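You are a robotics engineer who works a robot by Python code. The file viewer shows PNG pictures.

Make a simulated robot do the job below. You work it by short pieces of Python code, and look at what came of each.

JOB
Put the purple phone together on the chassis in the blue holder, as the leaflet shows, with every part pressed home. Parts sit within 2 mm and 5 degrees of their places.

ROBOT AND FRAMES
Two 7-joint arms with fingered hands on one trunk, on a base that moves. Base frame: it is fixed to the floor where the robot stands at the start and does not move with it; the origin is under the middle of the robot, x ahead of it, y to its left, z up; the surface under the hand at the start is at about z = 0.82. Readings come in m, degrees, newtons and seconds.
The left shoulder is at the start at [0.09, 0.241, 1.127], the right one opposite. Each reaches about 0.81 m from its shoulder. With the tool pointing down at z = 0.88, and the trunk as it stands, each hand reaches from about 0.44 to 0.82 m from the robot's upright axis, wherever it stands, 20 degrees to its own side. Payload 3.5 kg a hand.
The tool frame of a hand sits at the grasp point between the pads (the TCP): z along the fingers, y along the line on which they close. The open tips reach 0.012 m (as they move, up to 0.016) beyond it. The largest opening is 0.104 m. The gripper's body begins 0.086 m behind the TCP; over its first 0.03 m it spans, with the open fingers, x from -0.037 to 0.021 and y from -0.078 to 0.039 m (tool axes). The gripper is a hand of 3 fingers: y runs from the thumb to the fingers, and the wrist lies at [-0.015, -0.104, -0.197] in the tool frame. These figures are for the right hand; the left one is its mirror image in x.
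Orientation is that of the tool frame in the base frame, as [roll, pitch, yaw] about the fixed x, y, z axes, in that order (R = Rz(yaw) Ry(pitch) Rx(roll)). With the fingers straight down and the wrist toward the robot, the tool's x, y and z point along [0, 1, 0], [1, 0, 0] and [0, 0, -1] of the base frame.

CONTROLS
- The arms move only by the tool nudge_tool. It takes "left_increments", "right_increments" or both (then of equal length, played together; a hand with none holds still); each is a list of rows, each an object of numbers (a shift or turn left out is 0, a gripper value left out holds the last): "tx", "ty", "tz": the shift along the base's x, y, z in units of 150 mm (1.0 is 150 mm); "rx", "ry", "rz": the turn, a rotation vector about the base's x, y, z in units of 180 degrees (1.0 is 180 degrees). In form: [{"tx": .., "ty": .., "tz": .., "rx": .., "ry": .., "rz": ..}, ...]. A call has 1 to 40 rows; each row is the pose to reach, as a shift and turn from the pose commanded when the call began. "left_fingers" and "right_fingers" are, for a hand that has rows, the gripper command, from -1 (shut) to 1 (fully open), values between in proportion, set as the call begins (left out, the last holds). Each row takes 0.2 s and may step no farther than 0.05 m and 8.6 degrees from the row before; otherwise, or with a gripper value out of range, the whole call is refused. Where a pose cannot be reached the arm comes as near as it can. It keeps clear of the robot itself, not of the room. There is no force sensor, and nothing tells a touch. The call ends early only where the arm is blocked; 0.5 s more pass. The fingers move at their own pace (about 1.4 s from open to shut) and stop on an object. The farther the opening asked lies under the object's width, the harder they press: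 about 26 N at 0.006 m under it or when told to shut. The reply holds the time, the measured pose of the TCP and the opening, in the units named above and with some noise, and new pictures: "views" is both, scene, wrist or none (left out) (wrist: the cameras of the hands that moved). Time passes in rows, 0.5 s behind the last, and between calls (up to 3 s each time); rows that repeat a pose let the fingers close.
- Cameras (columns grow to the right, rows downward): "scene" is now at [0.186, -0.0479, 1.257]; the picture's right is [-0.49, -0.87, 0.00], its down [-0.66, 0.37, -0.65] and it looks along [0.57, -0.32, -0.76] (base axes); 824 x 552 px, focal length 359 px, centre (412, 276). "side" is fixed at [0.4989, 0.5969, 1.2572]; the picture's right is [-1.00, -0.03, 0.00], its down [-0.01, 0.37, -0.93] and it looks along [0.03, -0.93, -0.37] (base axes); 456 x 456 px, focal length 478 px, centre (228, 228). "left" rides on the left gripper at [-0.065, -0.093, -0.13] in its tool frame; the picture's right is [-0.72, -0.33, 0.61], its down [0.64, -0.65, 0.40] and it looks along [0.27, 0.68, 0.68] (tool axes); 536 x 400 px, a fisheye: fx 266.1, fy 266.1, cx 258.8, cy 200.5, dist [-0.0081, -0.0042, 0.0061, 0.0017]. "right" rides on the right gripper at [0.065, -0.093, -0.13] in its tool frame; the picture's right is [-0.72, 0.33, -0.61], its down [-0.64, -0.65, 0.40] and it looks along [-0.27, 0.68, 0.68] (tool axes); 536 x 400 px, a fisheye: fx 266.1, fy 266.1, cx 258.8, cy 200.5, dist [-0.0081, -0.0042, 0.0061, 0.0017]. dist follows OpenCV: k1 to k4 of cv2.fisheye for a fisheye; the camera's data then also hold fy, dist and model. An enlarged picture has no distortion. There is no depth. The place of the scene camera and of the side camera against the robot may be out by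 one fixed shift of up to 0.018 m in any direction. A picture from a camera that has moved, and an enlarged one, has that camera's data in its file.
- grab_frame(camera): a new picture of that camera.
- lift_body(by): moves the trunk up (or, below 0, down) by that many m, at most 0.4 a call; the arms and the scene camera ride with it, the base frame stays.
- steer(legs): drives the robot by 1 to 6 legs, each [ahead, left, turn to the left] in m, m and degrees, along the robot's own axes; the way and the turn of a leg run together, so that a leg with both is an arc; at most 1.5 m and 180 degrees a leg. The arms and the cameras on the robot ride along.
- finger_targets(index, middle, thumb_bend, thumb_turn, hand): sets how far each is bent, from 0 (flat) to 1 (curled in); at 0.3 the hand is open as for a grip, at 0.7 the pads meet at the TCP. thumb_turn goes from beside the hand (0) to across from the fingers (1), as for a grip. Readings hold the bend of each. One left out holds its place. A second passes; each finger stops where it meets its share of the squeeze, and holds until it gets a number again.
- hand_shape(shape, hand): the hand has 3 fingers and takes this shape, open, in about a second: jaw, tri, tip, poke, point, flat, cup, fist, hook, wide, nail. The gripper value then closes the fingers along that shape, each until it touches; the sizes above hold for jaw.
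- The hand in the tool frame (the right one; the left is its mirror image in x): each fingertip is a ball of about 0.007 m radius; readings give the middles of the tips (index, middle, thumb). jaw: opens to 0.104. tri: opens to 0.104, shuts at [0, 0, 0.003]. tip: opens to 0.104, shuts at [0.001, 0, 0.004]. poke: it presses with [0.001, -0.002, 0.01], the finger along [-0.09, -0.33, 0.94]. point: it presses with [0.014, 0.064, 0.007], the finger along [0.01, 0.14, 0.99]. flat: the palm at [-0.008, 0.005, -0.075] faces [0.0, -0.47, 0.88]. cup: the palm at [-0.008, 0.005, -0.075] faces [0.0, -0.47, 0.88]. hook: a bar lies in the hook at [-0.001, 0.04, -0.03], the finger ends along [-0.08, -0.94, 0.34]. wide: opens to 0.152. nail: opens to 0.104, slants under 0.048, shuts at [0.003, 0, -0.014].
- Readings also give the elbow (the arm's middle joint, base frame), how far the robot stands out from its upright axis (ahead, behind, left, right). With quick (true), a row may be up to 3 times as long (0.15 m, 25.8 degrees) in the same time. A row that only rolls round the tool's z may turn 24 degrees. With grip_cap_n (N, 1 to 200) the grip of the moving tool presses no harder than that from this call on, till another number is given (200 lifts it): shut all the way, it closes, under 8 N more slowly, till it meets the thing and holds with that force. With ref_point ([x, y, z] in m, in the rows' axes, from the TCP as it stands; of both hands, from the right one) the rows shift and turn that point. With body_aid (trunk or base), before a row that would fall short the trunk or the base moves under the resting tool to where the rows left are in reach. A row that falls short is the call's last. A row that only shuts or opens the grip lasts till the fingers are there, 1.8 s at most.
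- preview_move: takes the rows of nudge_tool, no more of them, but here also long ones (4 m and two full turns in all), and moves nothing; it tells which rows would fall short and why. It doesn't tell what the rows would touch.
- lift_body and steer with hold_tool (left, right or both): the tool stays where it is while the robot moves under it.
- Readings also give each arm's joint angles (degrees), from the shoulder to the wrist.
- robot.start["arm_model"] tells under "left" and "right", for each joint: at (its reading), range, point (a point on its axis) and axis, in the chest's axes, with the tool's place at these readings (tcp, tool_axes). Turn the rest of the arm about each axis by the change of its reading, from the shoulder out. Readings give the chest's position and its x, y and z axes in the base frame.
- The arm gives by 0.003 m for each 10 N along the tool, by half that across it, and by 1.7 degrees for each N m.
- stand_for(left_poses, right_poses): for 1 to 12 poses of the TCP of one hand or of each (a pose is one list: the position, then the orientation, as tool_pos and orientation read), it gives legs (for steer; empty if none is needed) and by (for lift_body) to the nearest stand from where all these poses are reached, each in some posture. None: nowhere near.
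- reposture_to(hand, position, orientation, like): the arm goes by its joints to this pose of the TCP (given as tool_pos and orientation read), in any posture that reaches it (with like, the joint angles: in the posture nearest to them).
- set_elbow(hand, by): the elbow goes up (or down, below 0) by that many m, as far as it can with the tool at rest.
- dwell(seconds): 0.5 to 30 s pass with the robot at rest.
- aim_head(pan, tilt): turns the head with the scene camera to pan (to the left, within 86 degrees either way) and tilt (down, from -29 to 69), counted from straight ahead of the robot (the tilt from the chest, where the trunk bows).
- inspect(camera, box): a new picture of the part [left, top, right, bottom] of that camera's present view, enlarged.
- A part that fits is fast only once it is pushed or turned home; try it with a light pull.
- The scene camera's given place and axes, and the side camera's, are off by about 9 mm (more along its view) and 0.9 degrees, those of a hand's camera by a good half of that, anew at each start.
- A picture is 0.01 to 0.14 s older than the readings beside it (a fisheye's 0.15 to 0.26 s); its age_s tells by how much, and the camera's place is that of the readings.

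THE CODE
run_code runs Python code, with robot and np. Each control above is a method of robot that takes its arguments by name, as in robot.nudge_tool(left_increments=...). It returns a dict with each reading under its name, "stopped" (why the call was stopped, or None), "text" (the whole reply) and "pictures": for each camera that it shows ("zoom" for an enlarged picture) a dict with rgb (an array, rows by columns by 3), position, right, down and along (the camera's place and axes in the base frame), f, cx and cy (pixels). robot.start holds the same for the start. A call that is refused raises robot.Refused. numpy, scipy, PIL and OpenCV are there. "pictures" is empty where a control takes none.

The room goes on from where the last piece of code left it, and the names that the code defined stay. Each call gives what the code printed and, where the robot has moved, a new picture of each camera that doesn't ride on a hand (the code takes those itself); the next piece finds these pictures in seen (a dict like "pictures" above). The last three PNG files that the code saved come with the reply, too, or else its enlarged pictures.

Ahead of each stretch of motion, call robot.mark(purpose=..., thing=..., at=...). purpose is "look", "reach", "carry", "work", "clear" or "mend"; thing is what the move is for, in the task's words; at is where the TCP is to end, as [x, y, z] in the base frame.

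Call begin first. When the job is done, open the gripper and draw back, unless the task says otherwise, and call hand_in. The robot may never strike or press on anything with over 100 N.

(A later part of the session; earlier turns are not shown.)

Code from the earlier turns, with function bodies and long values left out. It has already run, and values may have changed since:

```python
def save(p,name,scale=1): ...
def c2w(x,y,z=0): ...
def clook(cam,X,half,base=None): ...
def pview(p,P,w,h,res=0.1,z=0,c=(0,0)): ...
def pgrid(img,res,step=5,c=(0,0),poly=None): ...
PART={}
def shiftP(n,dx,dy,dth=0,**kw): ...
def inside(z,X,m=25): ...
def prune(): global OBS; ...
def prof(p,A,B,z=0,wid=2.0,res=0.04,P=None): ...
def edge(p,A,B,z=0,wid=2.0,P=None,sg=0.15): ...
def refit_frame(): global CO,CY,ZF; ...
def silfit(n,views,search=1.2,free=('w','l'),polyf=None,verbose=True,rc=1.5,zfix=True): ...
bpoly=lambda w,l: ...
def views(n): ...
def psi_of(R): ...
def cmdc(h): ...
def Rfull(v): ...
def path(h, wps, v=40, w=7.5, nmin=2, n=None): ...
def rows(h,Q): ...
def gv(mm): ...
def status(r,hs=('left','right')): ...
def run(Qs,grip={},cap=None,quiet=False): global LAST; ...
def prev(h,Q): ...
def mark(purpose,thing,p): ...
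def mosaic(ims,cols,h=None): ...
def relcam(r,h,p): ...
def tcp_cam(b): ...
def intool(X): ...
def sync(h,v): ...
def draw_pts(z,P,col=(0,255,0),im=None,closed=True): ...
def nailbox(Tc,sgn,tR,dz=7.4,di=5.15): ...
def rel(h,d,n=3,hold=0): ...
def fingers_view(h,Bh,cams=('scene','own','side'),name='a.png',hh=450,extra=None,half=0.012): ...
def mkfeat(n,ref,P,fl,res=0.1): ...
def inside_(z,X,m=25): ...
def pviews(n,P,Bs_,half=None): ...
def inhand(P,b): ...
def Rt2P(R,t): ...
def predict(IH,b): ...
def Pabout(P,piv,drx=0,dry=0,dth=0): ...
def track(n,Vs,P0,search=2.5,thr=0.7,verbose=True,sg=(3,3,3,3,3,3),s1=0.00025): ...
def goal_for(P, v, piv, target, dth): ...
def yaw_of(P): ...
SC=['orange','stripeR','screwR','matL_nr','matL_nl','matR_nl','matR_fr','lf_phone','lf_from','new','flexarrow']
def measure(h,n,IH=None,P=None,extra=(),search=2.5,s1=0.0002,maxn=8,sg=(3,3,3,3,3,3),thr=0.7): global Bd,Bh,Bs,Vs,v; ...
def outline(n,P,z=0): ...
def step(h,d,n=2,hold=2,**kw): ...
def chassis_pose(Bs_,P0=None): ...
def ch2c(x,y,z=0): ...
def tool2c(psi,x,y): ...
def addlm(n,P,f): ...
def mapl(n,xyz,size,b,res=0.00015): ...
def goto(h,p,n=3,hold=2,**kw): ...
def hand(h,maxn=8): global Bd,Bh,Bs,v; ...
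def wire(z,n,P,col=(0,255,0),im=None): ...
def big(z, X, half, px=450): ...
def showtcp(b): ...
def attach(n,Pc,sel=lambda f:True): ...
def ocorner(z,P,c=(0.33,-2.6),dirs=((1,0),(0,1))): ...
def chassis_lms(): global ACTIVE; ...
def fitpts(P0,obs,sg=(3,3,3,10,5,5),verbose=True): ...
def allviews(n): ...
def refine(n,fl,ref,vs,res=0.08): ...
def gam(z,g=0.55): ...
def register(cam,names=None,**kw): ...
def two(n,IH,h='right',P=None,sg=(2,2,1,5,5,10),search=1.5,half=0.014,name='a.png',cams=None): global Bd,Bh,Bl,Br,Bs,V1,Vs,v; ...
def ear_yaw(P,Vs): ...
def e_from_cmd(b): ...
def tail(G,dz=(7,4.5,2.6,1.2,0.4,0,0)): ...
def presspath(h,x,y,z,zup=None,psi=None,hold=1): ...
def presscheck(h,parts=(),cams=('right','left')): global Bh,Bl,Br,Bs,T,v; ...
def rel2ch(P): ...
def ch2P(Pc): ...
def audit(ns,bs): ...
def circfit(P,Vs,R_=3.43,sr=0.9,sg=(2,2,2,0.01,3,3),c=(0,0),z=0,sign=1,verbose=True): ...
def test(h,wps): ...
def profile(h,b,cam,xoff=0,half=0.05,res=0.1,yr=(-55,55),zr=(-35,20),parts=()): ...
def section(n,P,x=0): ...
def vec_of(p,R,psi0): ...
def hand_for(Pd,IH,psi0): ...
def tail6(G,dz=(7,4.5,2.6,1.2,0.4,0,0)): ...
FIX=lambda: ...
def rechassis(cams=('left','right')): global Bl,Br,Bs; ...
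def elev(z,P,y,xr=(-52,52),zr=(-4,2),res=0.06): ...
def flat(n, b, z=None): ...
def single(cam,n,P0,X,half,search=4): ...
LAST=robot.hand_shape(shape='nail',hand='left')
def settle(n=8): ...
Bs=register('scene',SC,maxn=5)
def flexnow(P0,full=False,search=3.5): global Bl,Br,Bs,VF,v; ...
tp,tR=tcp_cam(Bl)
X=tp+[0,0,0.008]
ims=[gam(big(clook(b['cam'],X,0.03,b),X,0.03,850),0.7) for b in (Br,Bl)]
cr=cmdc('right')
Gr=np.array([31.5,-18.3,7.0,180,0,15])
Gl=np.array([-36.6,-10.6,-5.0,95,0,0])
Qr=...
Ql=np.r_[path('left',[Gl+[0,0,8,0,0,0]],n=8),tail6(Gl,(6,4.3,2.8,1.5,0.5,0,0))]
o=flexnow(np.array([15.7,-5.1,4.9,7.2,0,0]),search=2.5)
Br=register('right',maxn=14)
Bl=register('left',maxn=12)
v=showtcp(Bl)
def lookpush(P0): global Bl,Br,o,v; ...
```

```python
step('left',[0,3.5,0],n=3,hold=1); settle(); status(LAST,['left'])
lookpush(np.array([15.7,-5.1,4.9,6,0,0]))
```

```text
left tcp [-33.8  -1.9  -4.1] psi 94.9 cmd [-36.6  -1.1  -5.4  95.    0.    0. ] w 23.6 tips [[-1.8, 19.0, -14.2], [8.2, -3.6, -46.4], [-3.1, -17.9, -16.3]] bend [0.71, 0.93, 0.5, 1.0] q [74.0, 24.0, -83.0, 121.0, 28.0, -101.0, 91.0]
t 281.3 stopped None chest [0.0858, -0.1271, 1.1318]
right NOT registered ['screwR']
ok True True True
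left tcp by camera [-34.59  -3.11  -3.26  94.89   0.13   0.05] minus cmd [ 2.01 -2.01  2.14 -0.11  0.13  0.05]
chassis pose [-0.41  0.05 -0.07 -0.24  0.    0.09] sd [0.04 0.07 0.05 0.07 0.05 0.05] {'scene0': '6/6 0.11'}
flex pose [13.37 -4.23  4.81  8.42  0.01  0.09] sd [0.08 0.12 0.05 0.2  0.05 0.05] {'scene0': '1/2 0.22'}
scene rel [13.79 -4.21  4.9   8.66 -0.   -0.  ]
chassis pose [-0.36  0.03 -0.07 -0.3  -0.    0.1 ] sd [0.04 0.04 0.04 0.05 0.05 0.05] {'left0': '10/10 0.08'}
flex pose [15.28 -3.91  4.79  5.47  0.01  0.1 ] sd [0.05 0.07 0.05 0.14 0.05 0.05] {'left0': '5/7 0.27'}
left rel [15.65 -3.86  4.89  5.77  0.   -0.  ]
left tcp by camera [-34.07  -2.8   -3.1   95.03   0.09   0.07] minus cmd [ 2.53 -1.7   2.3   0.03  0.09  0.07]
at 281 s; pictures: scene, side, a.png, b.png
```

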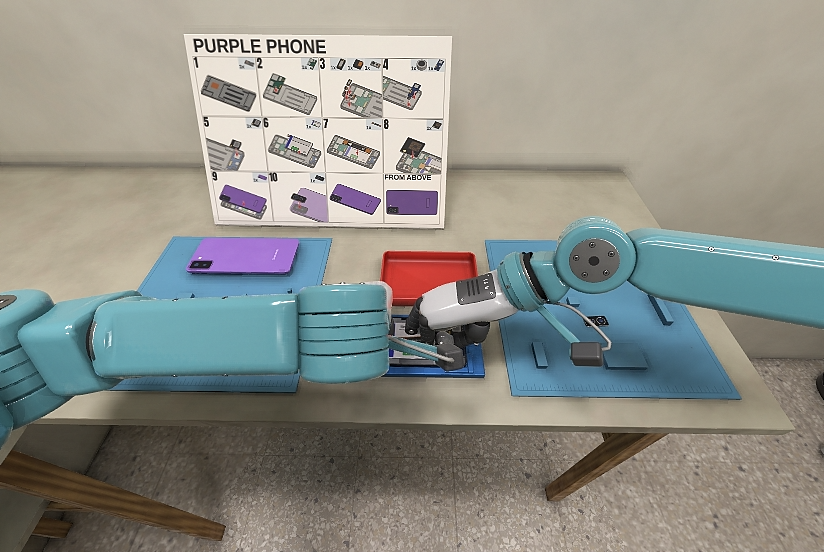

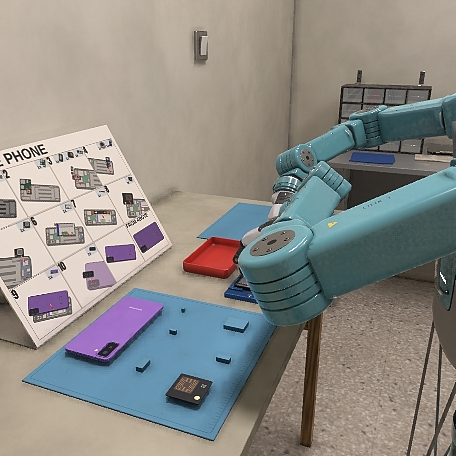

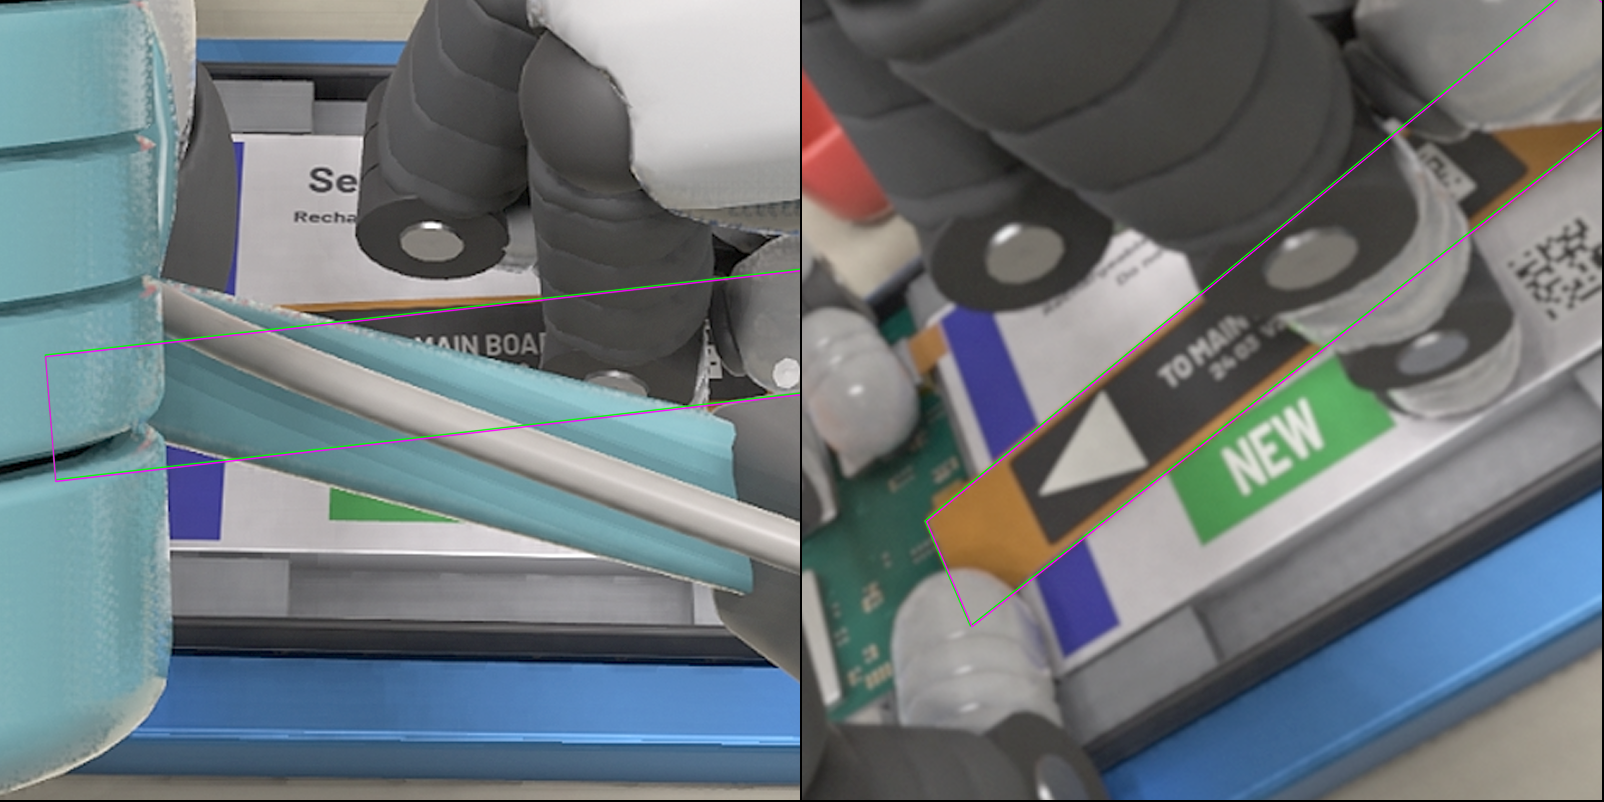

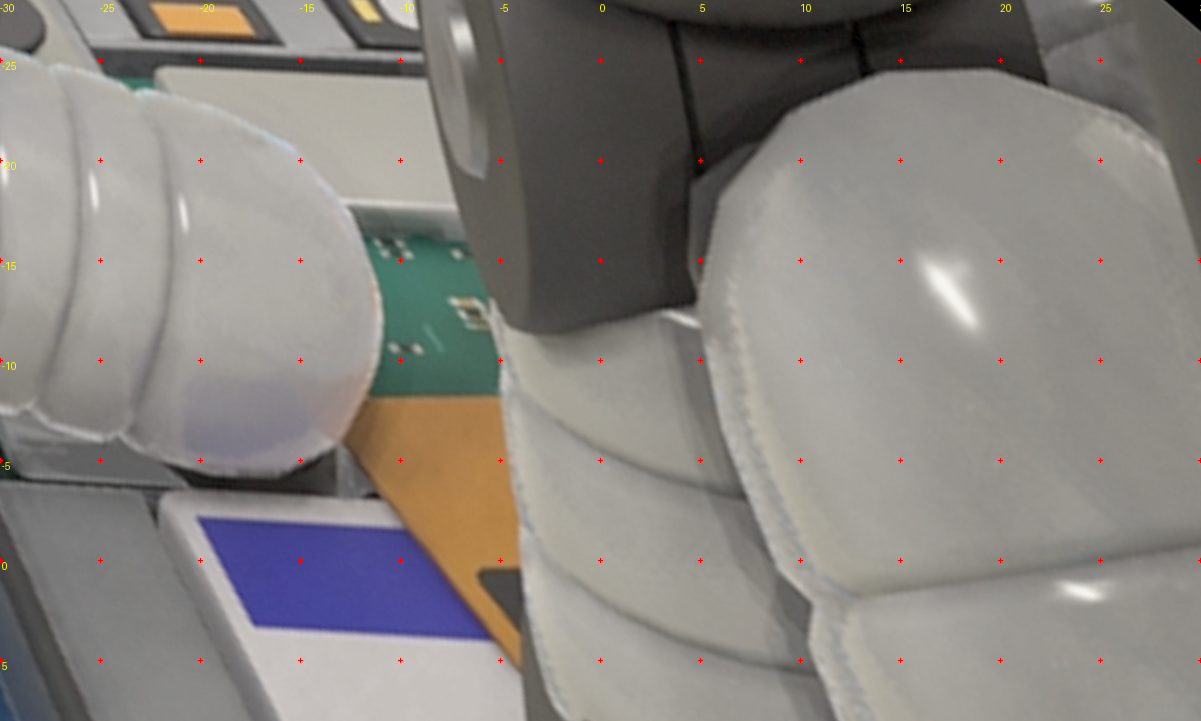

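```python
def flexedges(name='a.png'):
    global Bl,Bs,Br
    Bl=register('left',maxn=12,verbose=False); Bs=register('scene',SC,maxn=5,verbose=False); Br=register('right',maxn=14,verbose=False)
    ims=[]; keep=PART['chassis']['P'].copy(); out=[]
    for b in (Bs,Bl,Br):
        z=clook(b['cam'],c2w(14,-5,4),0.056,b)
        Pc_,ob=track('chassis',[z],keep,search=3,sg=(3,3,0.05,0.5,0.05,0.05),thr=0.75)
        ims.append(pgrid(pview(gam(z,0.7),Pc_,116,36,0.07,z=4.9,c=(15,-5)),0.07,5,c=(15,-5),poly=[(-32.3,-13),(63.6,-13),(63.6,3),(-32.3,3)]))
        out.append((z,Pc_))
    save(mosaic(ims,1),name); return out
FE=flexedges()
keep=PART['chassis']['P'].copy(); z,Pc_=FE[1]; PART['chassis']['P']=Pc_
for yaw in (0,2,4,6):
    for y in (-5,-3.5):
        P,ob=track('flex',[z],ch2P(np.array([15.7,y,4.9,yaw,0,0])),search=2,sg=(4,4,0.05,4,0.05,0.05)); print(rel2ch(P).round(2))
PART['chassis']['P']=keep
```

```text
chassis pose [-0.34  0.05 -0.06 -0.25  0.01  0.08] sd [0.04 0.07 0.05 0.07 0.05 0.05] {'scene0': '6/6 0.10'}
chassis pose [ 0.19  0.47 -0.03 -0.16  0.01  0.08] sd [0.04 0.05 0.05 0.05 0.05 0.05] {'left0': '9/10 0.14'}
chassis pose [ 0.18  0.69 -0.06 -0.12  0.    0.07] sd [0.08 0.06 0.05 0.05 0.05 0.04] {'right0': '10/10 0.09'}
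flex pose [15.92 -3.76  4.84  4.08  0.01  0.08] sd [0.07 0.15 0.05 0.39 0.05 0.05] {'left0': '3/4 0.18'}
[15.73 -4.18  4.9   4.24 -0.01 -0.  ]
flex pose [15.8  -4.28  4.84  0.01  0.01  0.08] sd [0.09 0.56 0.05 3.96 0.05 0.05] {'left0': '1/1 0.00'}
[15.61 -4.7   4.9   0.17 -0.    0.  ]
flex pose [15.82 -3.46  4.83  5.97  0.01  0.08] sd [0.06 0.07 0.05 0.16 0.05 0.05] {'left0': '4/6 0.26'}
[15.63 -3.88  4.89  6.13 -0.01 -0.  ]
flex pose [15.73 -3.36  4.84  5.75  0.01  0.08] sd [0.06 0.07 0.05 0.14 0.05 0.05] {'left0': '3/6 0.26'}
[15.54 -3.78  4.9   5.91 -0.01  0.  ]
flex pose [15.83 -3.46  4.83  5.96  0.02  0.08] sd [0.06 0.07 0.05 0.17 0.05 0.05] {'left0': '3/6 0.27'}
[15.64 -3.88  4.89  6.12 -0.   -0.  ]
flex pose [15.83 -3.46  4.83  5.98  0.02  0.08] sd [0.06 0.07 0.05 0.17 0.05 0.05] {'left0': '3/6 0.26'}
[15.64 -3.88  4.89  6.14 -0.   -0.  ]
flex pose [15.84 -3.46  4.83  6.    0.02  0.08] sd [0.06 0.07 0.05 0.17 0.05 0.05] {'left0': '3/6 0.26'}
[15.65 -3.89  4.89  6.16  0.   -0.  ]
flex pose [15.84 -3.46  4.83  5.99  0.02  0.08] sd [0.06 0.07 0.05 0.17 0.05 0.05] {'left0': '3/6 0.26'}
[15.65 -3.88  4.89  6.15  0.   -0.  ]
at 281 s; pictures: a.png
```

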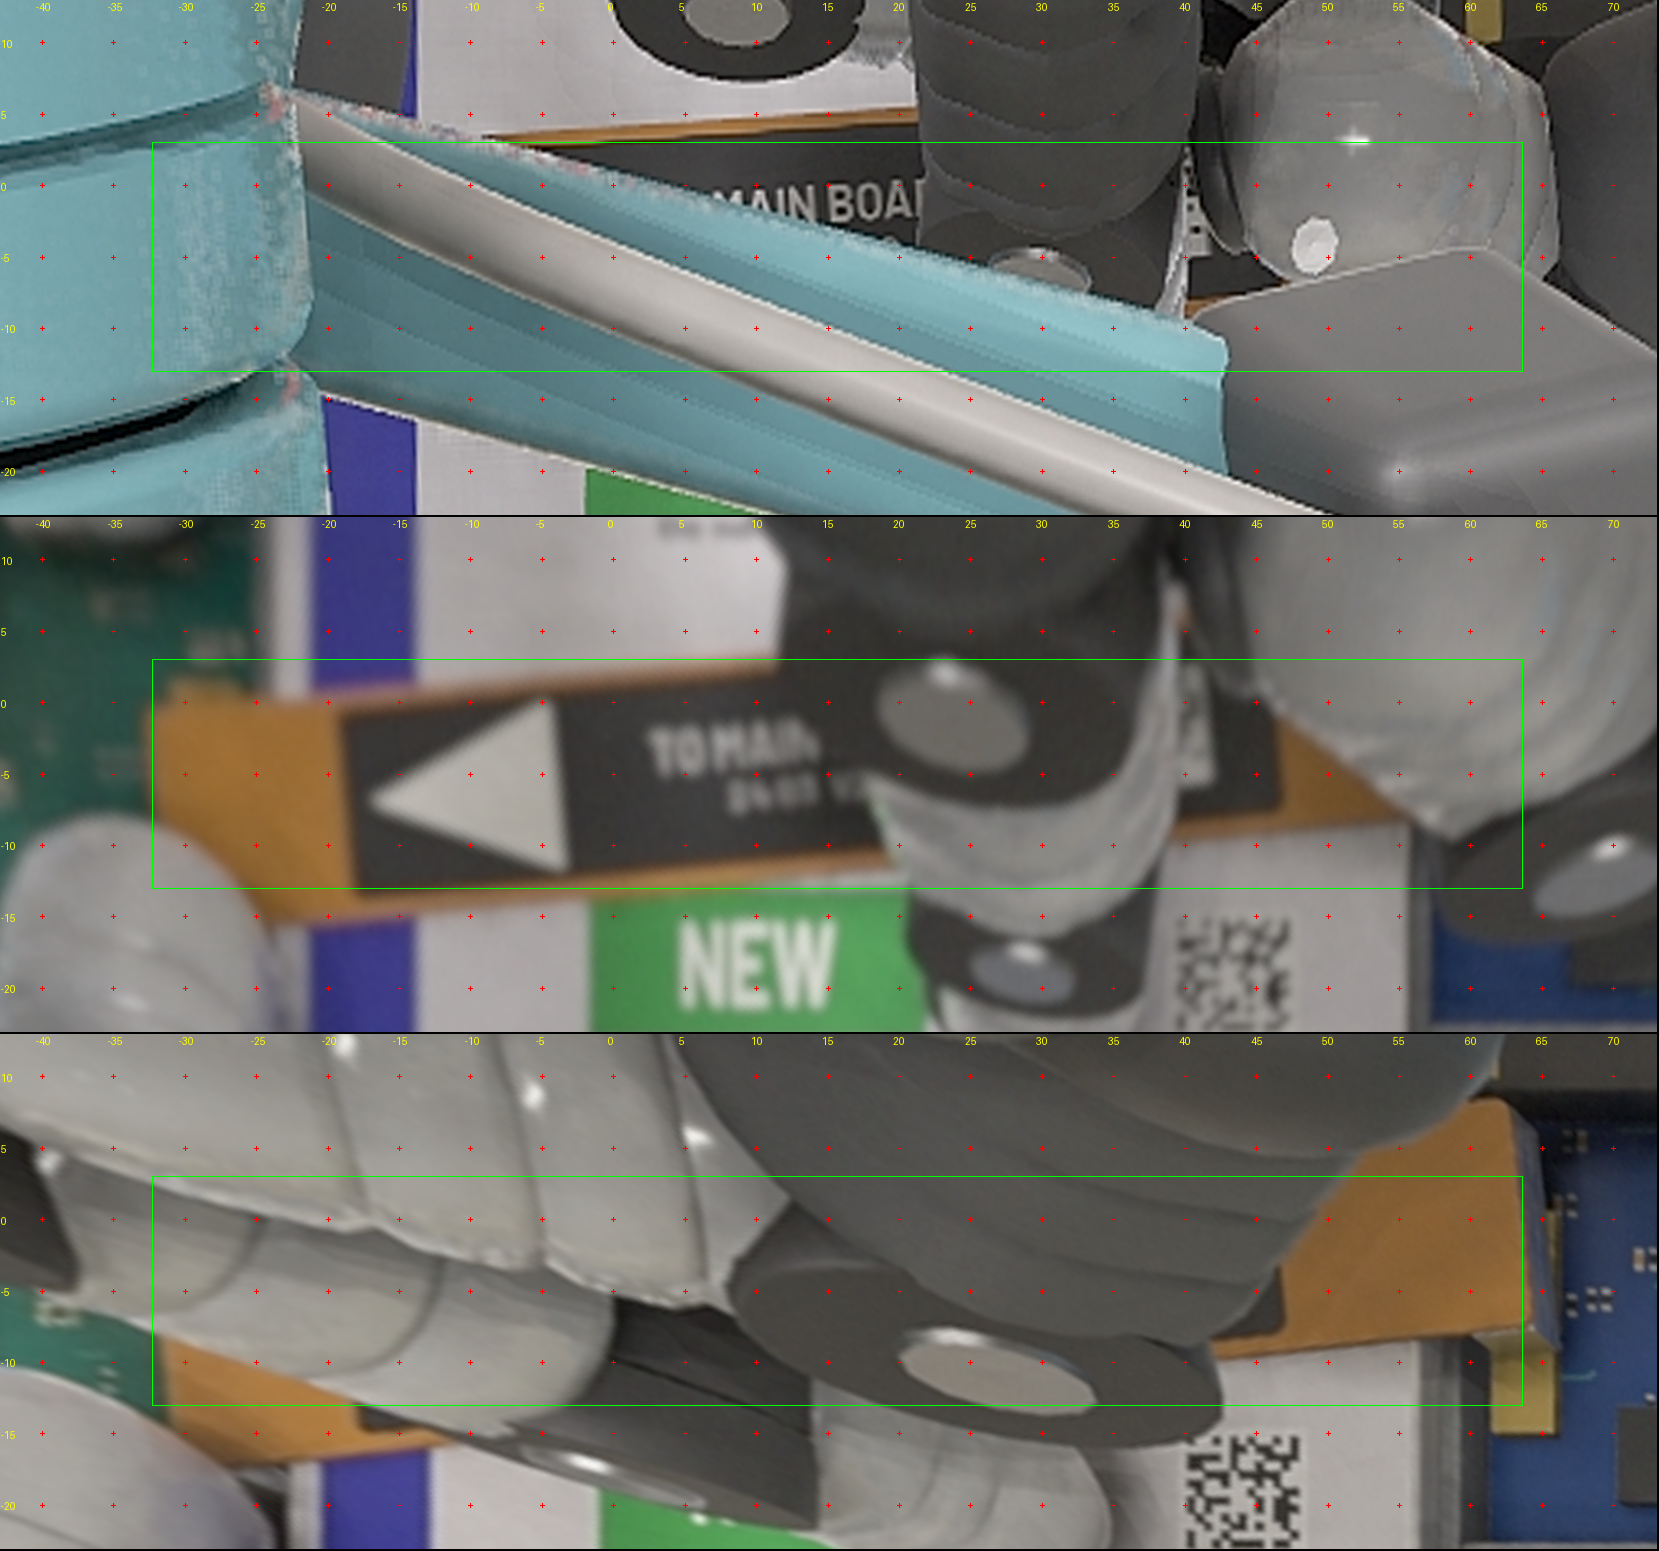

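```python
X=c2w(-28,-15,4)
ims=[gam(big(clook(b['cam'],X,0.014,b),X,0.014,600),0.6) for b in (Br,Bl)]
X2=c2w(60,-2,4); ims+=[gam(big(clook(b['cam'],X2,0.014,b),X2,0.014,600),0.6) for b in (Br,)]
save(mosaic(ims,3),'a.png')
for cam in ('scene','left','right'):
    r=robot.grab_frame(camera=cam); p=r['pictures'][cam]; print(cam,{k:p[k] for k in p if k in('age_s',)},r.get('time_s'))
keep=PART['chassis']['P'].copy(); PART['chassis']['P']=FE[1][1]
P,ob=track('flex',[FE[1][0],FE[2][0]],ch2P(np.array([15.7,-3.9,4.9,5.8,0,0])),search=2,sg=(4,4,2,4,5,3)); print(rel2ch(P).round(2)); PART['chassis']['P']=keep
```

```text
scene {'age_s': 0.091} None
left {'age_s': 0.202} None
right {'age_s': 0.237} None
flex pose [15.71 -3.1   4.18  5.65  0.83 -0.82] sd [0.06 0.13 0.18 0.21 1.6  0.37] {'left0': '4/4 0.05', 'right1': '0/1 0.46'}
[15.52 -3.53  4.24  5.81  0.81 -0.9 ]
at 281 s; pictures: a.png
```

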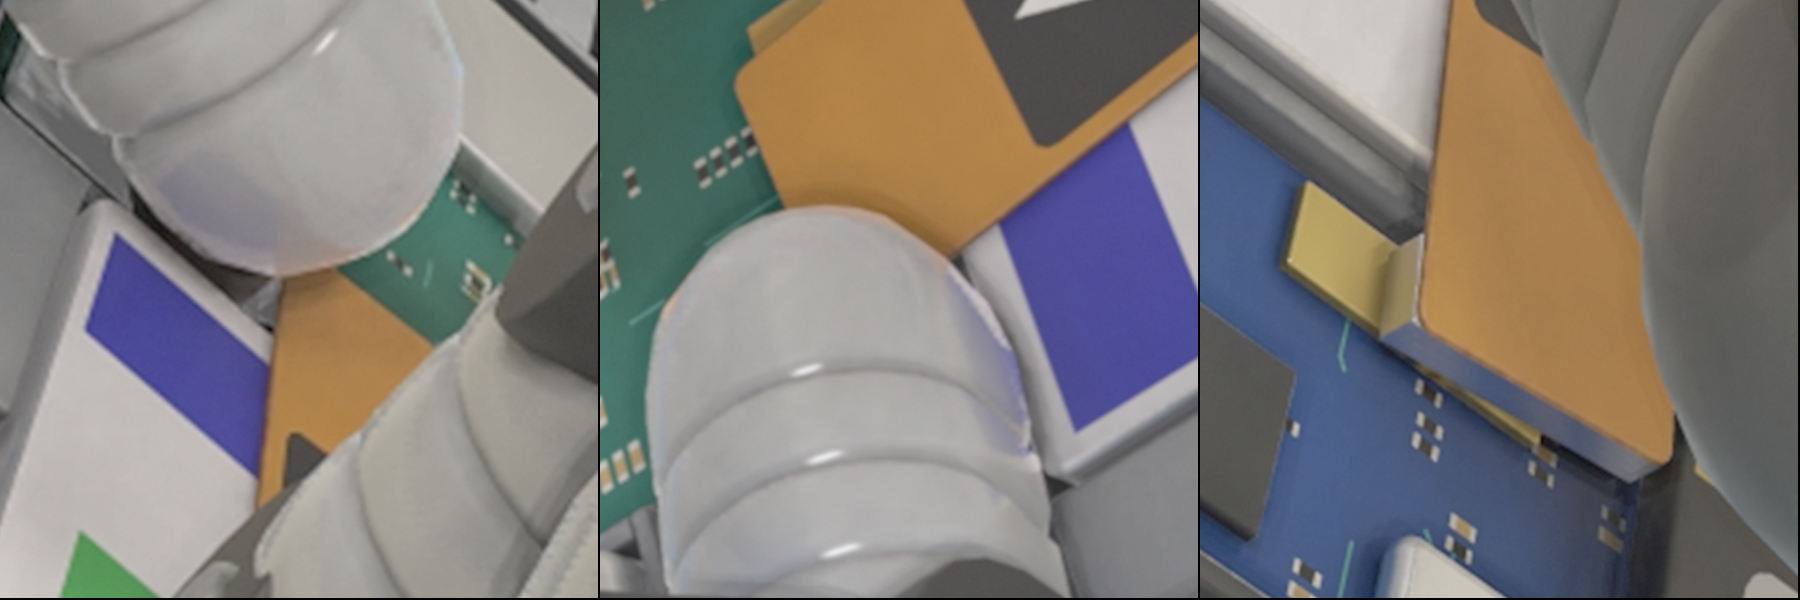

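```python
step('left',[0,4,0],n=4,hold=3); settle(); status(LAST,['left'])
FE=flexedges()
v=showtcp(Bl)
save(profile('left',Bl,Br,xoff=-2.5,half=0.03,res=0.06,yr=(-30,30),zr=(-28,8)),'b.png')
```

```text
left tcp [-33.7   2.4  -3.7] psi 95.0 cmd [-36.6   2.9  -5.4  95.    0.    0. ] w 21.7 tips [[-1.6, 18.3, -13.9], [8.2, -3.6, -46.4], [-2.5, -19.0, -15.0]] bend [0.72, 0.93, 0.5, 1.0] q [74.0, 24.0, -83.0, 120.0, 28.0, -100.0, 90.0]
t 283.2 stopped None chest [0.0857, -0.127, 1.1319]
chassis pose [-0.38  0.07 -0.07 -0.22  0.    0.09] sd [0.04 0.06 0.05 0.06 0.05 0.05] {'scene0': '6/6 0.06'}
chassis pose [ 0.11  0.54 -0.06 -0.15  0.01  0.07] sd [0.04 0.07 0.05 0.06 0.05 0.05] {'left0': '7/9 0.21'}
chassis pose [ 0.2   0.7  -0.06 -0.13  0.    0.06] sd [0.08 0.05 0.05 0.04 0.05 0.04] {'right0': '10/10 0.10'}
left tcp by camera [-33.51   2.39  -3.16  95.19   0.1    0.07] minus cmd [ 3.09 -0.51  2.24  0.19  0.1   0.07]
at 283 s; pictures: scene, side, a.png, b.png
```

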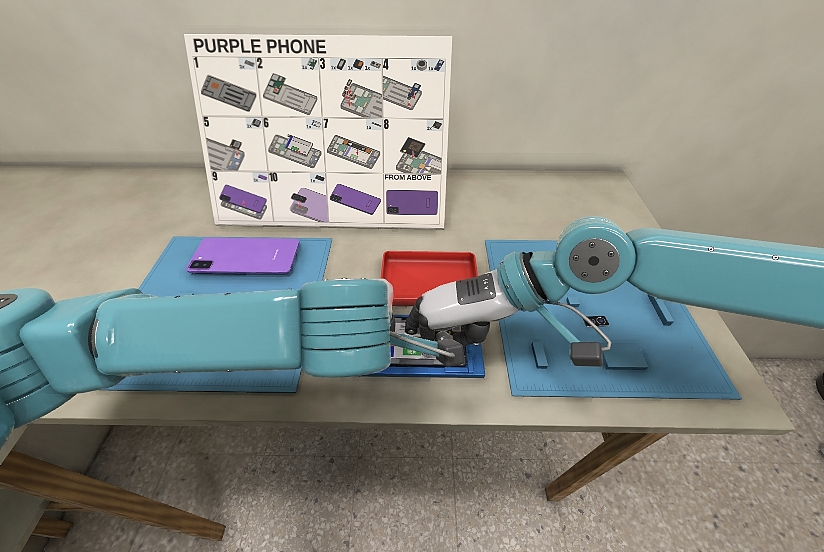

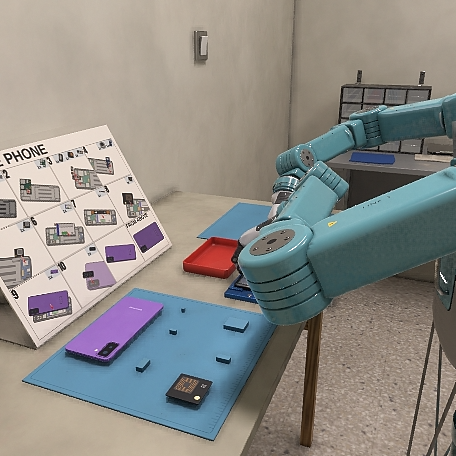

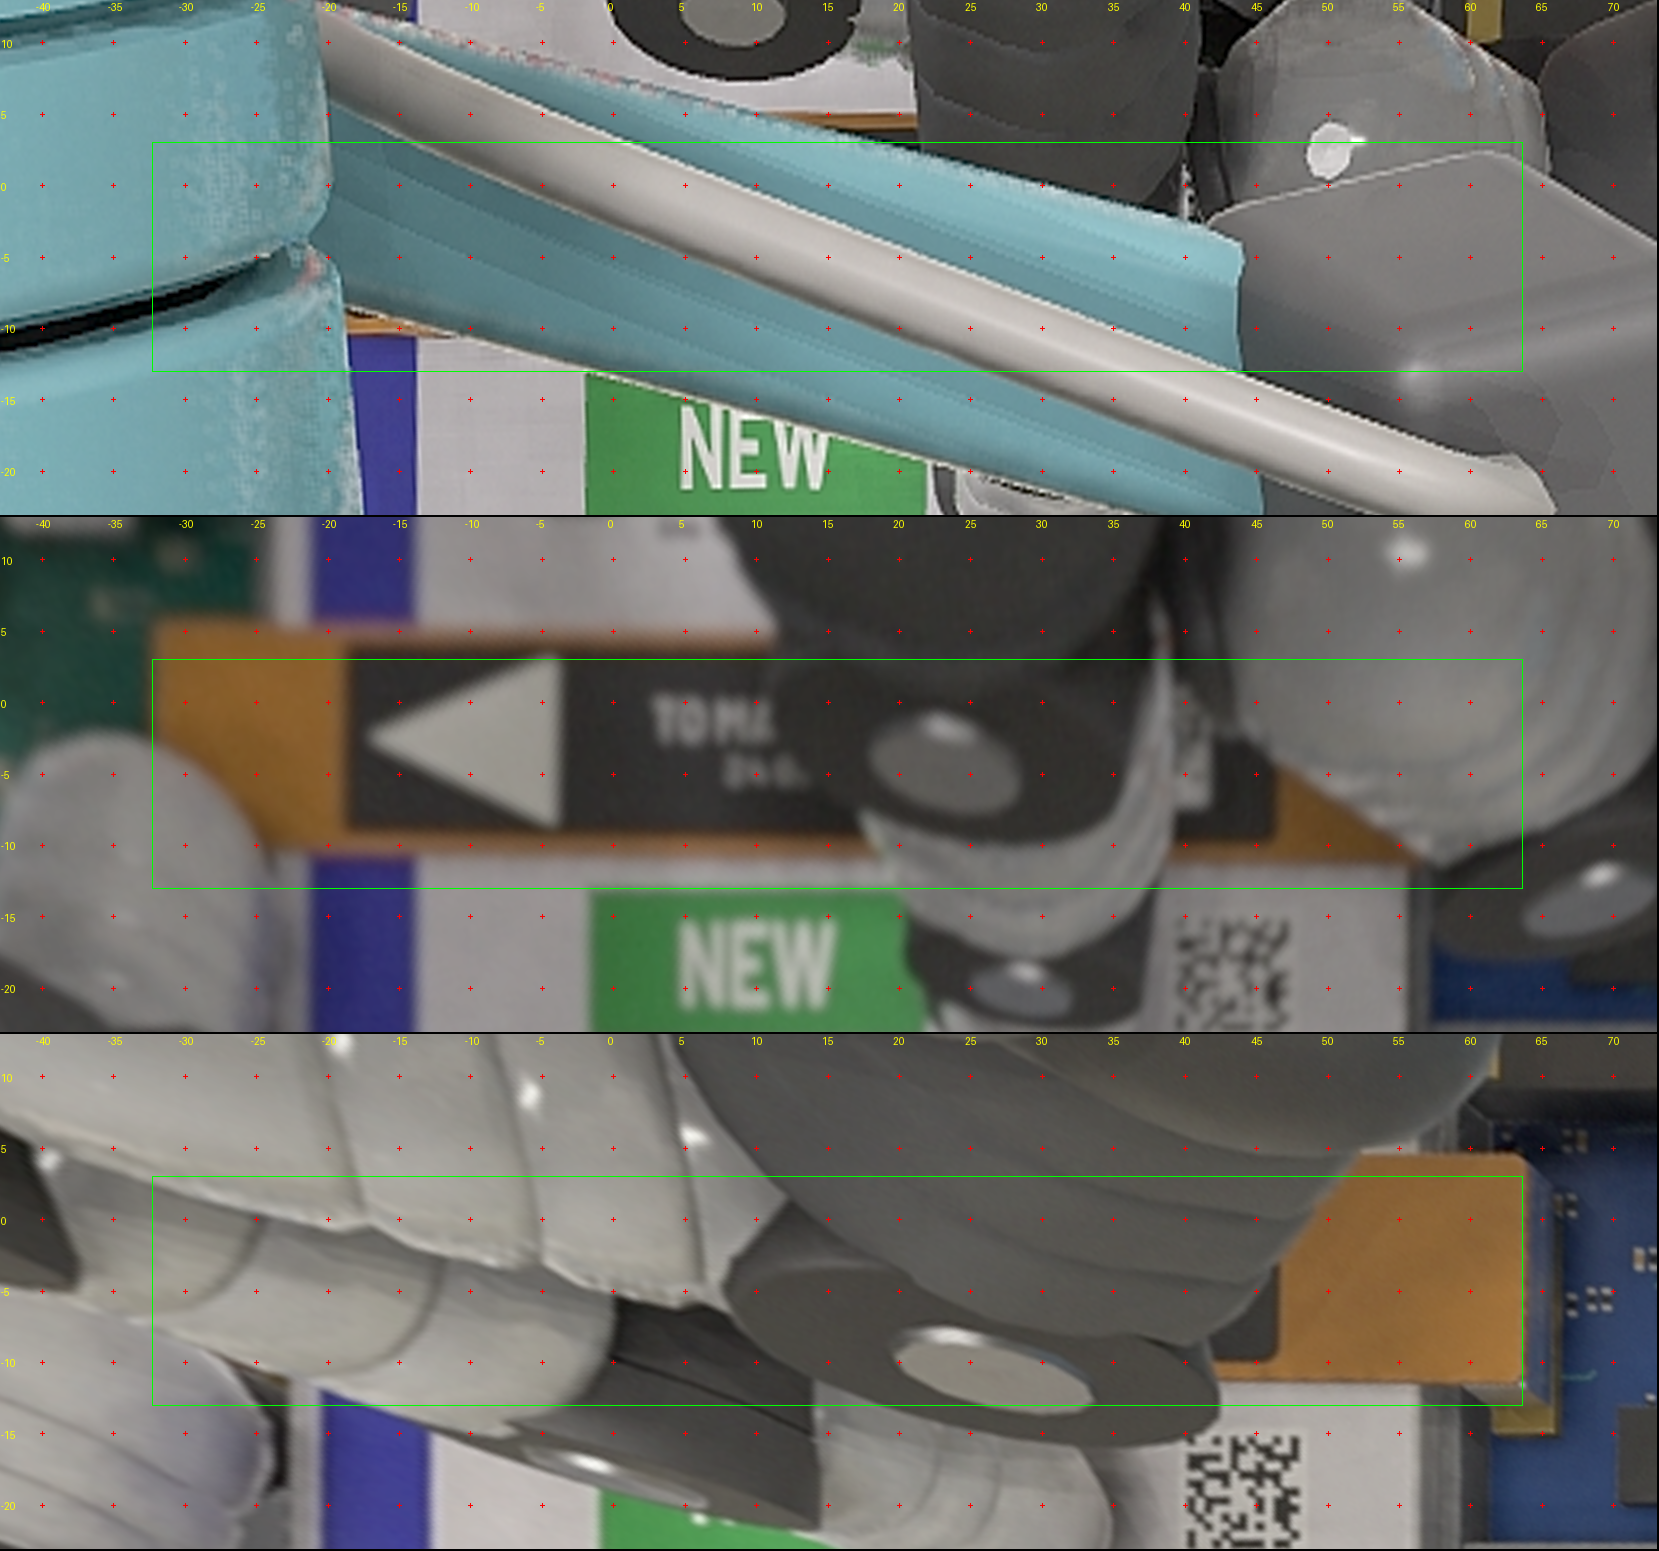

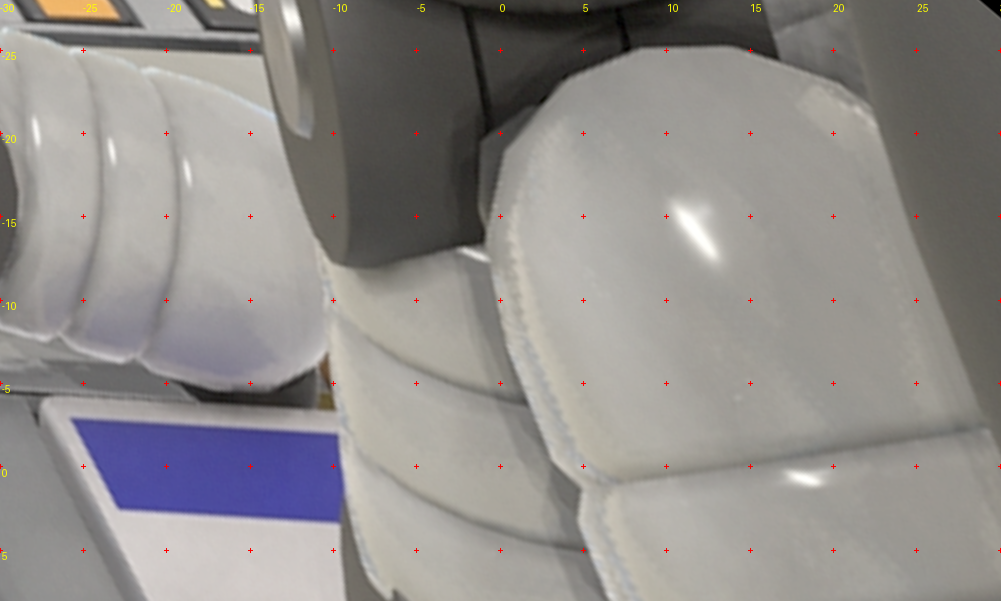

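```python
step('left',[0,-4.5,0.9],n=5,hold=2); settle(); status(LAST,['left'])
FE=flexedges()
v=showtcp(Bl)
```

```text
left tcp [-33.5  -0.2  -4.1] psi 95.0 cmd [-36.6  -1.6  -4.5  95.    0.    0. ] w 23.3 tips [[-1.6, 18.9, -12.7], [8.2, -3.6, -46.4], [-1.4, -19.8, -14.9]] bend [0.71, 0.93, 0.5, 1.0] q [74.0, 24.0, -83.0, 120.0, 28.0, -101.0, 91.0]
t 284.8 stopped None chest [0.0859, -0.1272, 1.1318]
chassis pose [-0.36  0.11 -0.06 -0.24  0.01  0.09] sd [0.04 0.06 0.05 0.06 0.05 0.05] {'scene0': '7/7 0.07'}
chassis pose [ 0.17  0.69 -0.06 -0.17  0.02  0.07] sd [0.04 0.05 0.05 0.05 0.05 0.04] {'left0': '7/10 0.16'}
chassis pose [ 0.21  0.67 -0.06 -0.12 -0.    0.06] sd [0.08 0.05 0.05 0.04 0.05 0.04] {'right0': '9/9 0.09'}
left tcp by camera [-33.52  -1.11  -2.76  95.2    0.07   0.13] minus cmd [3.08 0.49 1.74 0.2  0.07 0.13]
at 285 s; pictures: scene, side, a.png
```

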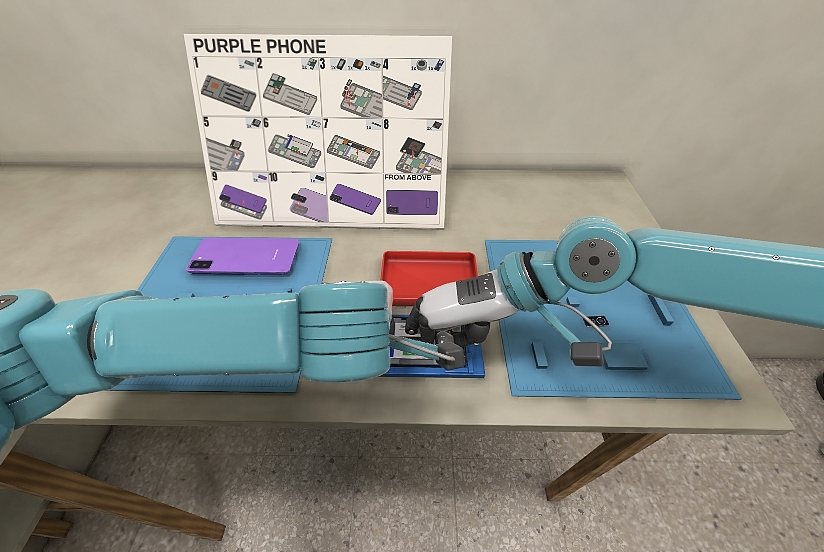

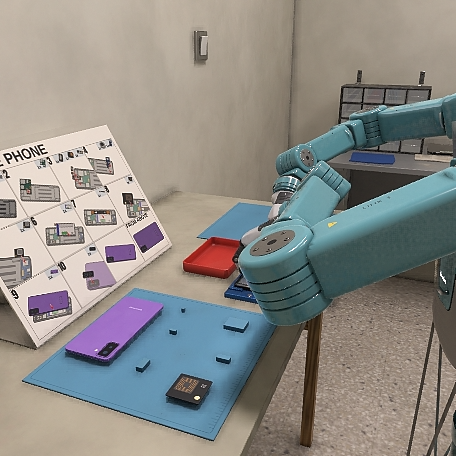

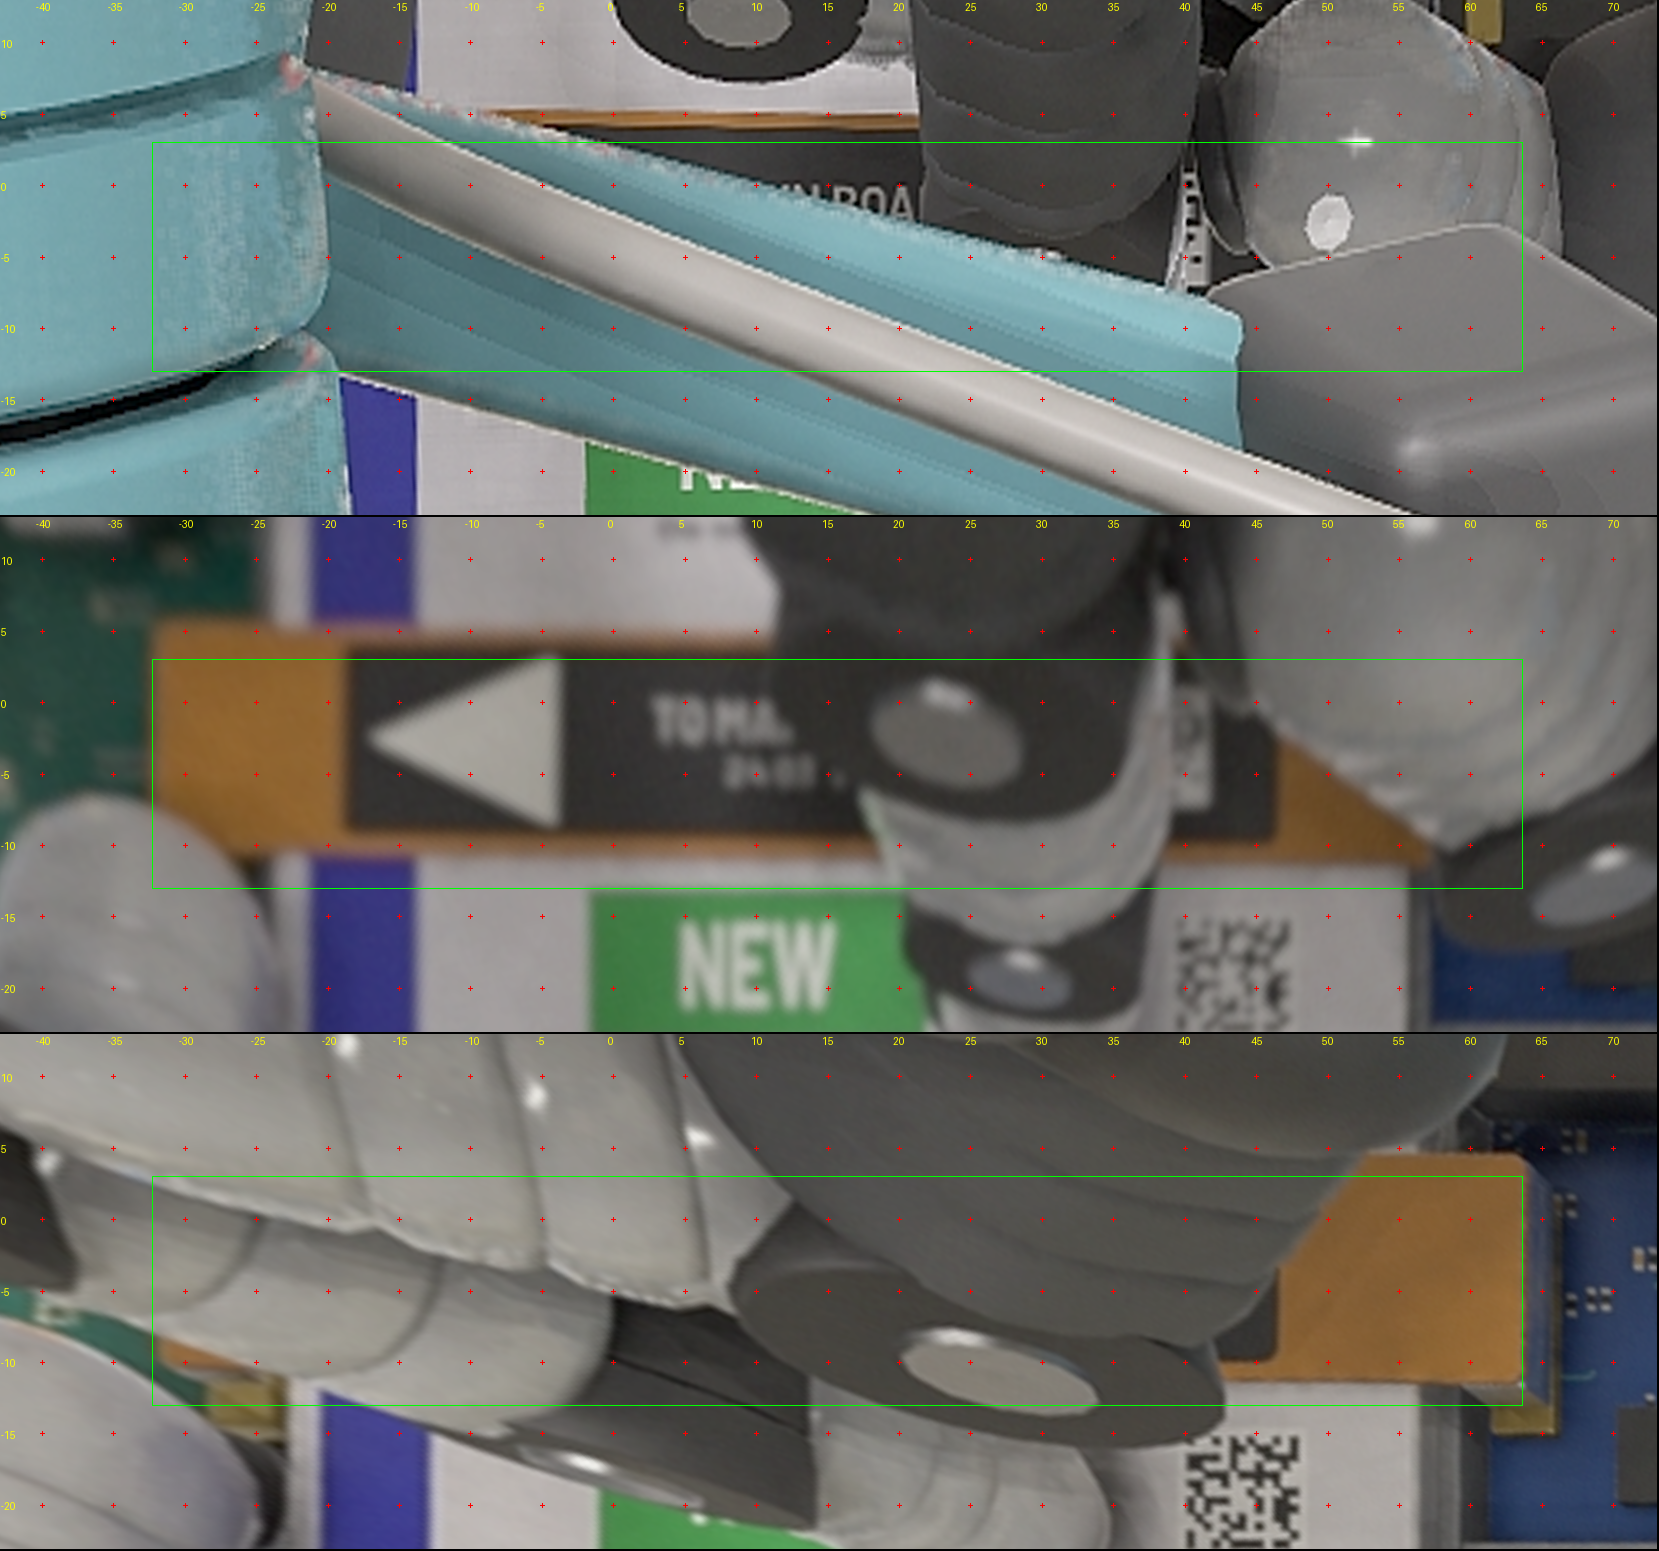

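```python
c=cmdc('left'); G=np.array([-36.6,-5.9,-4.2,90,0,0]); mark('mend','flex cable',G)
run({'left':path('left',[G],n=4)},quiet=True)
run({'left':np.array([G]*5)},{'left':0},cap=4.5); settle()
FE=flexedges(); v=showtcp(Bl)
save(profile('left',Bl,Br,xoff=-2.5,half=0.03,res=0.06,yr=(-30,30),zr=(-28,8)),'b.png')
```

```text
left tcp [-33.4  -3.8  -4.7] psi 89.8 cmd [-36.6  -5.9  -4.2  90.    0.    0. ] w 9.6 tips [[-2.9, 10.8, -13.3], [9.6, -3.6, -54.6], [-3.0, -14.6, -15.1]] bend [0.74, 0.98, 0.5, 1.0] q [74.0, 26.0, -84.0, 122.0, 29.0, -97.0, 88.0]
t 288.3 stopped None chest [0.0847, -0.1273, 1.1327]
chassis pose [-0.41  0.15 -0.06 -0.29  0.01  0.08] sd [0.04 0.07 0.05 0.06 0.05 0.05] {'scene0': '8/8 0.07'}
chassis pose [ 0.1   0.54 -0.07 -0.26  0.02  0.09] sd [0.04 0.08 0.05 0.08 0.05 0.05] {'left0': '6/7 0.11'}
chassis pose [ 0.19  0.68 -0.06 -0.12 -0.    0.06] sd [0.08 0.05 0.05 0.04 0.05 0.04] {'right0': '10/10 0.09'}
left tcp by camera [-34.02  -5.3   -2.95  90.11  -0.11   0.16] minus cmd [ 2.58  0.6   1.25  0.11 -0.11  0.16]
at 288 s; pictures: scene, side, a.png, b.png
```

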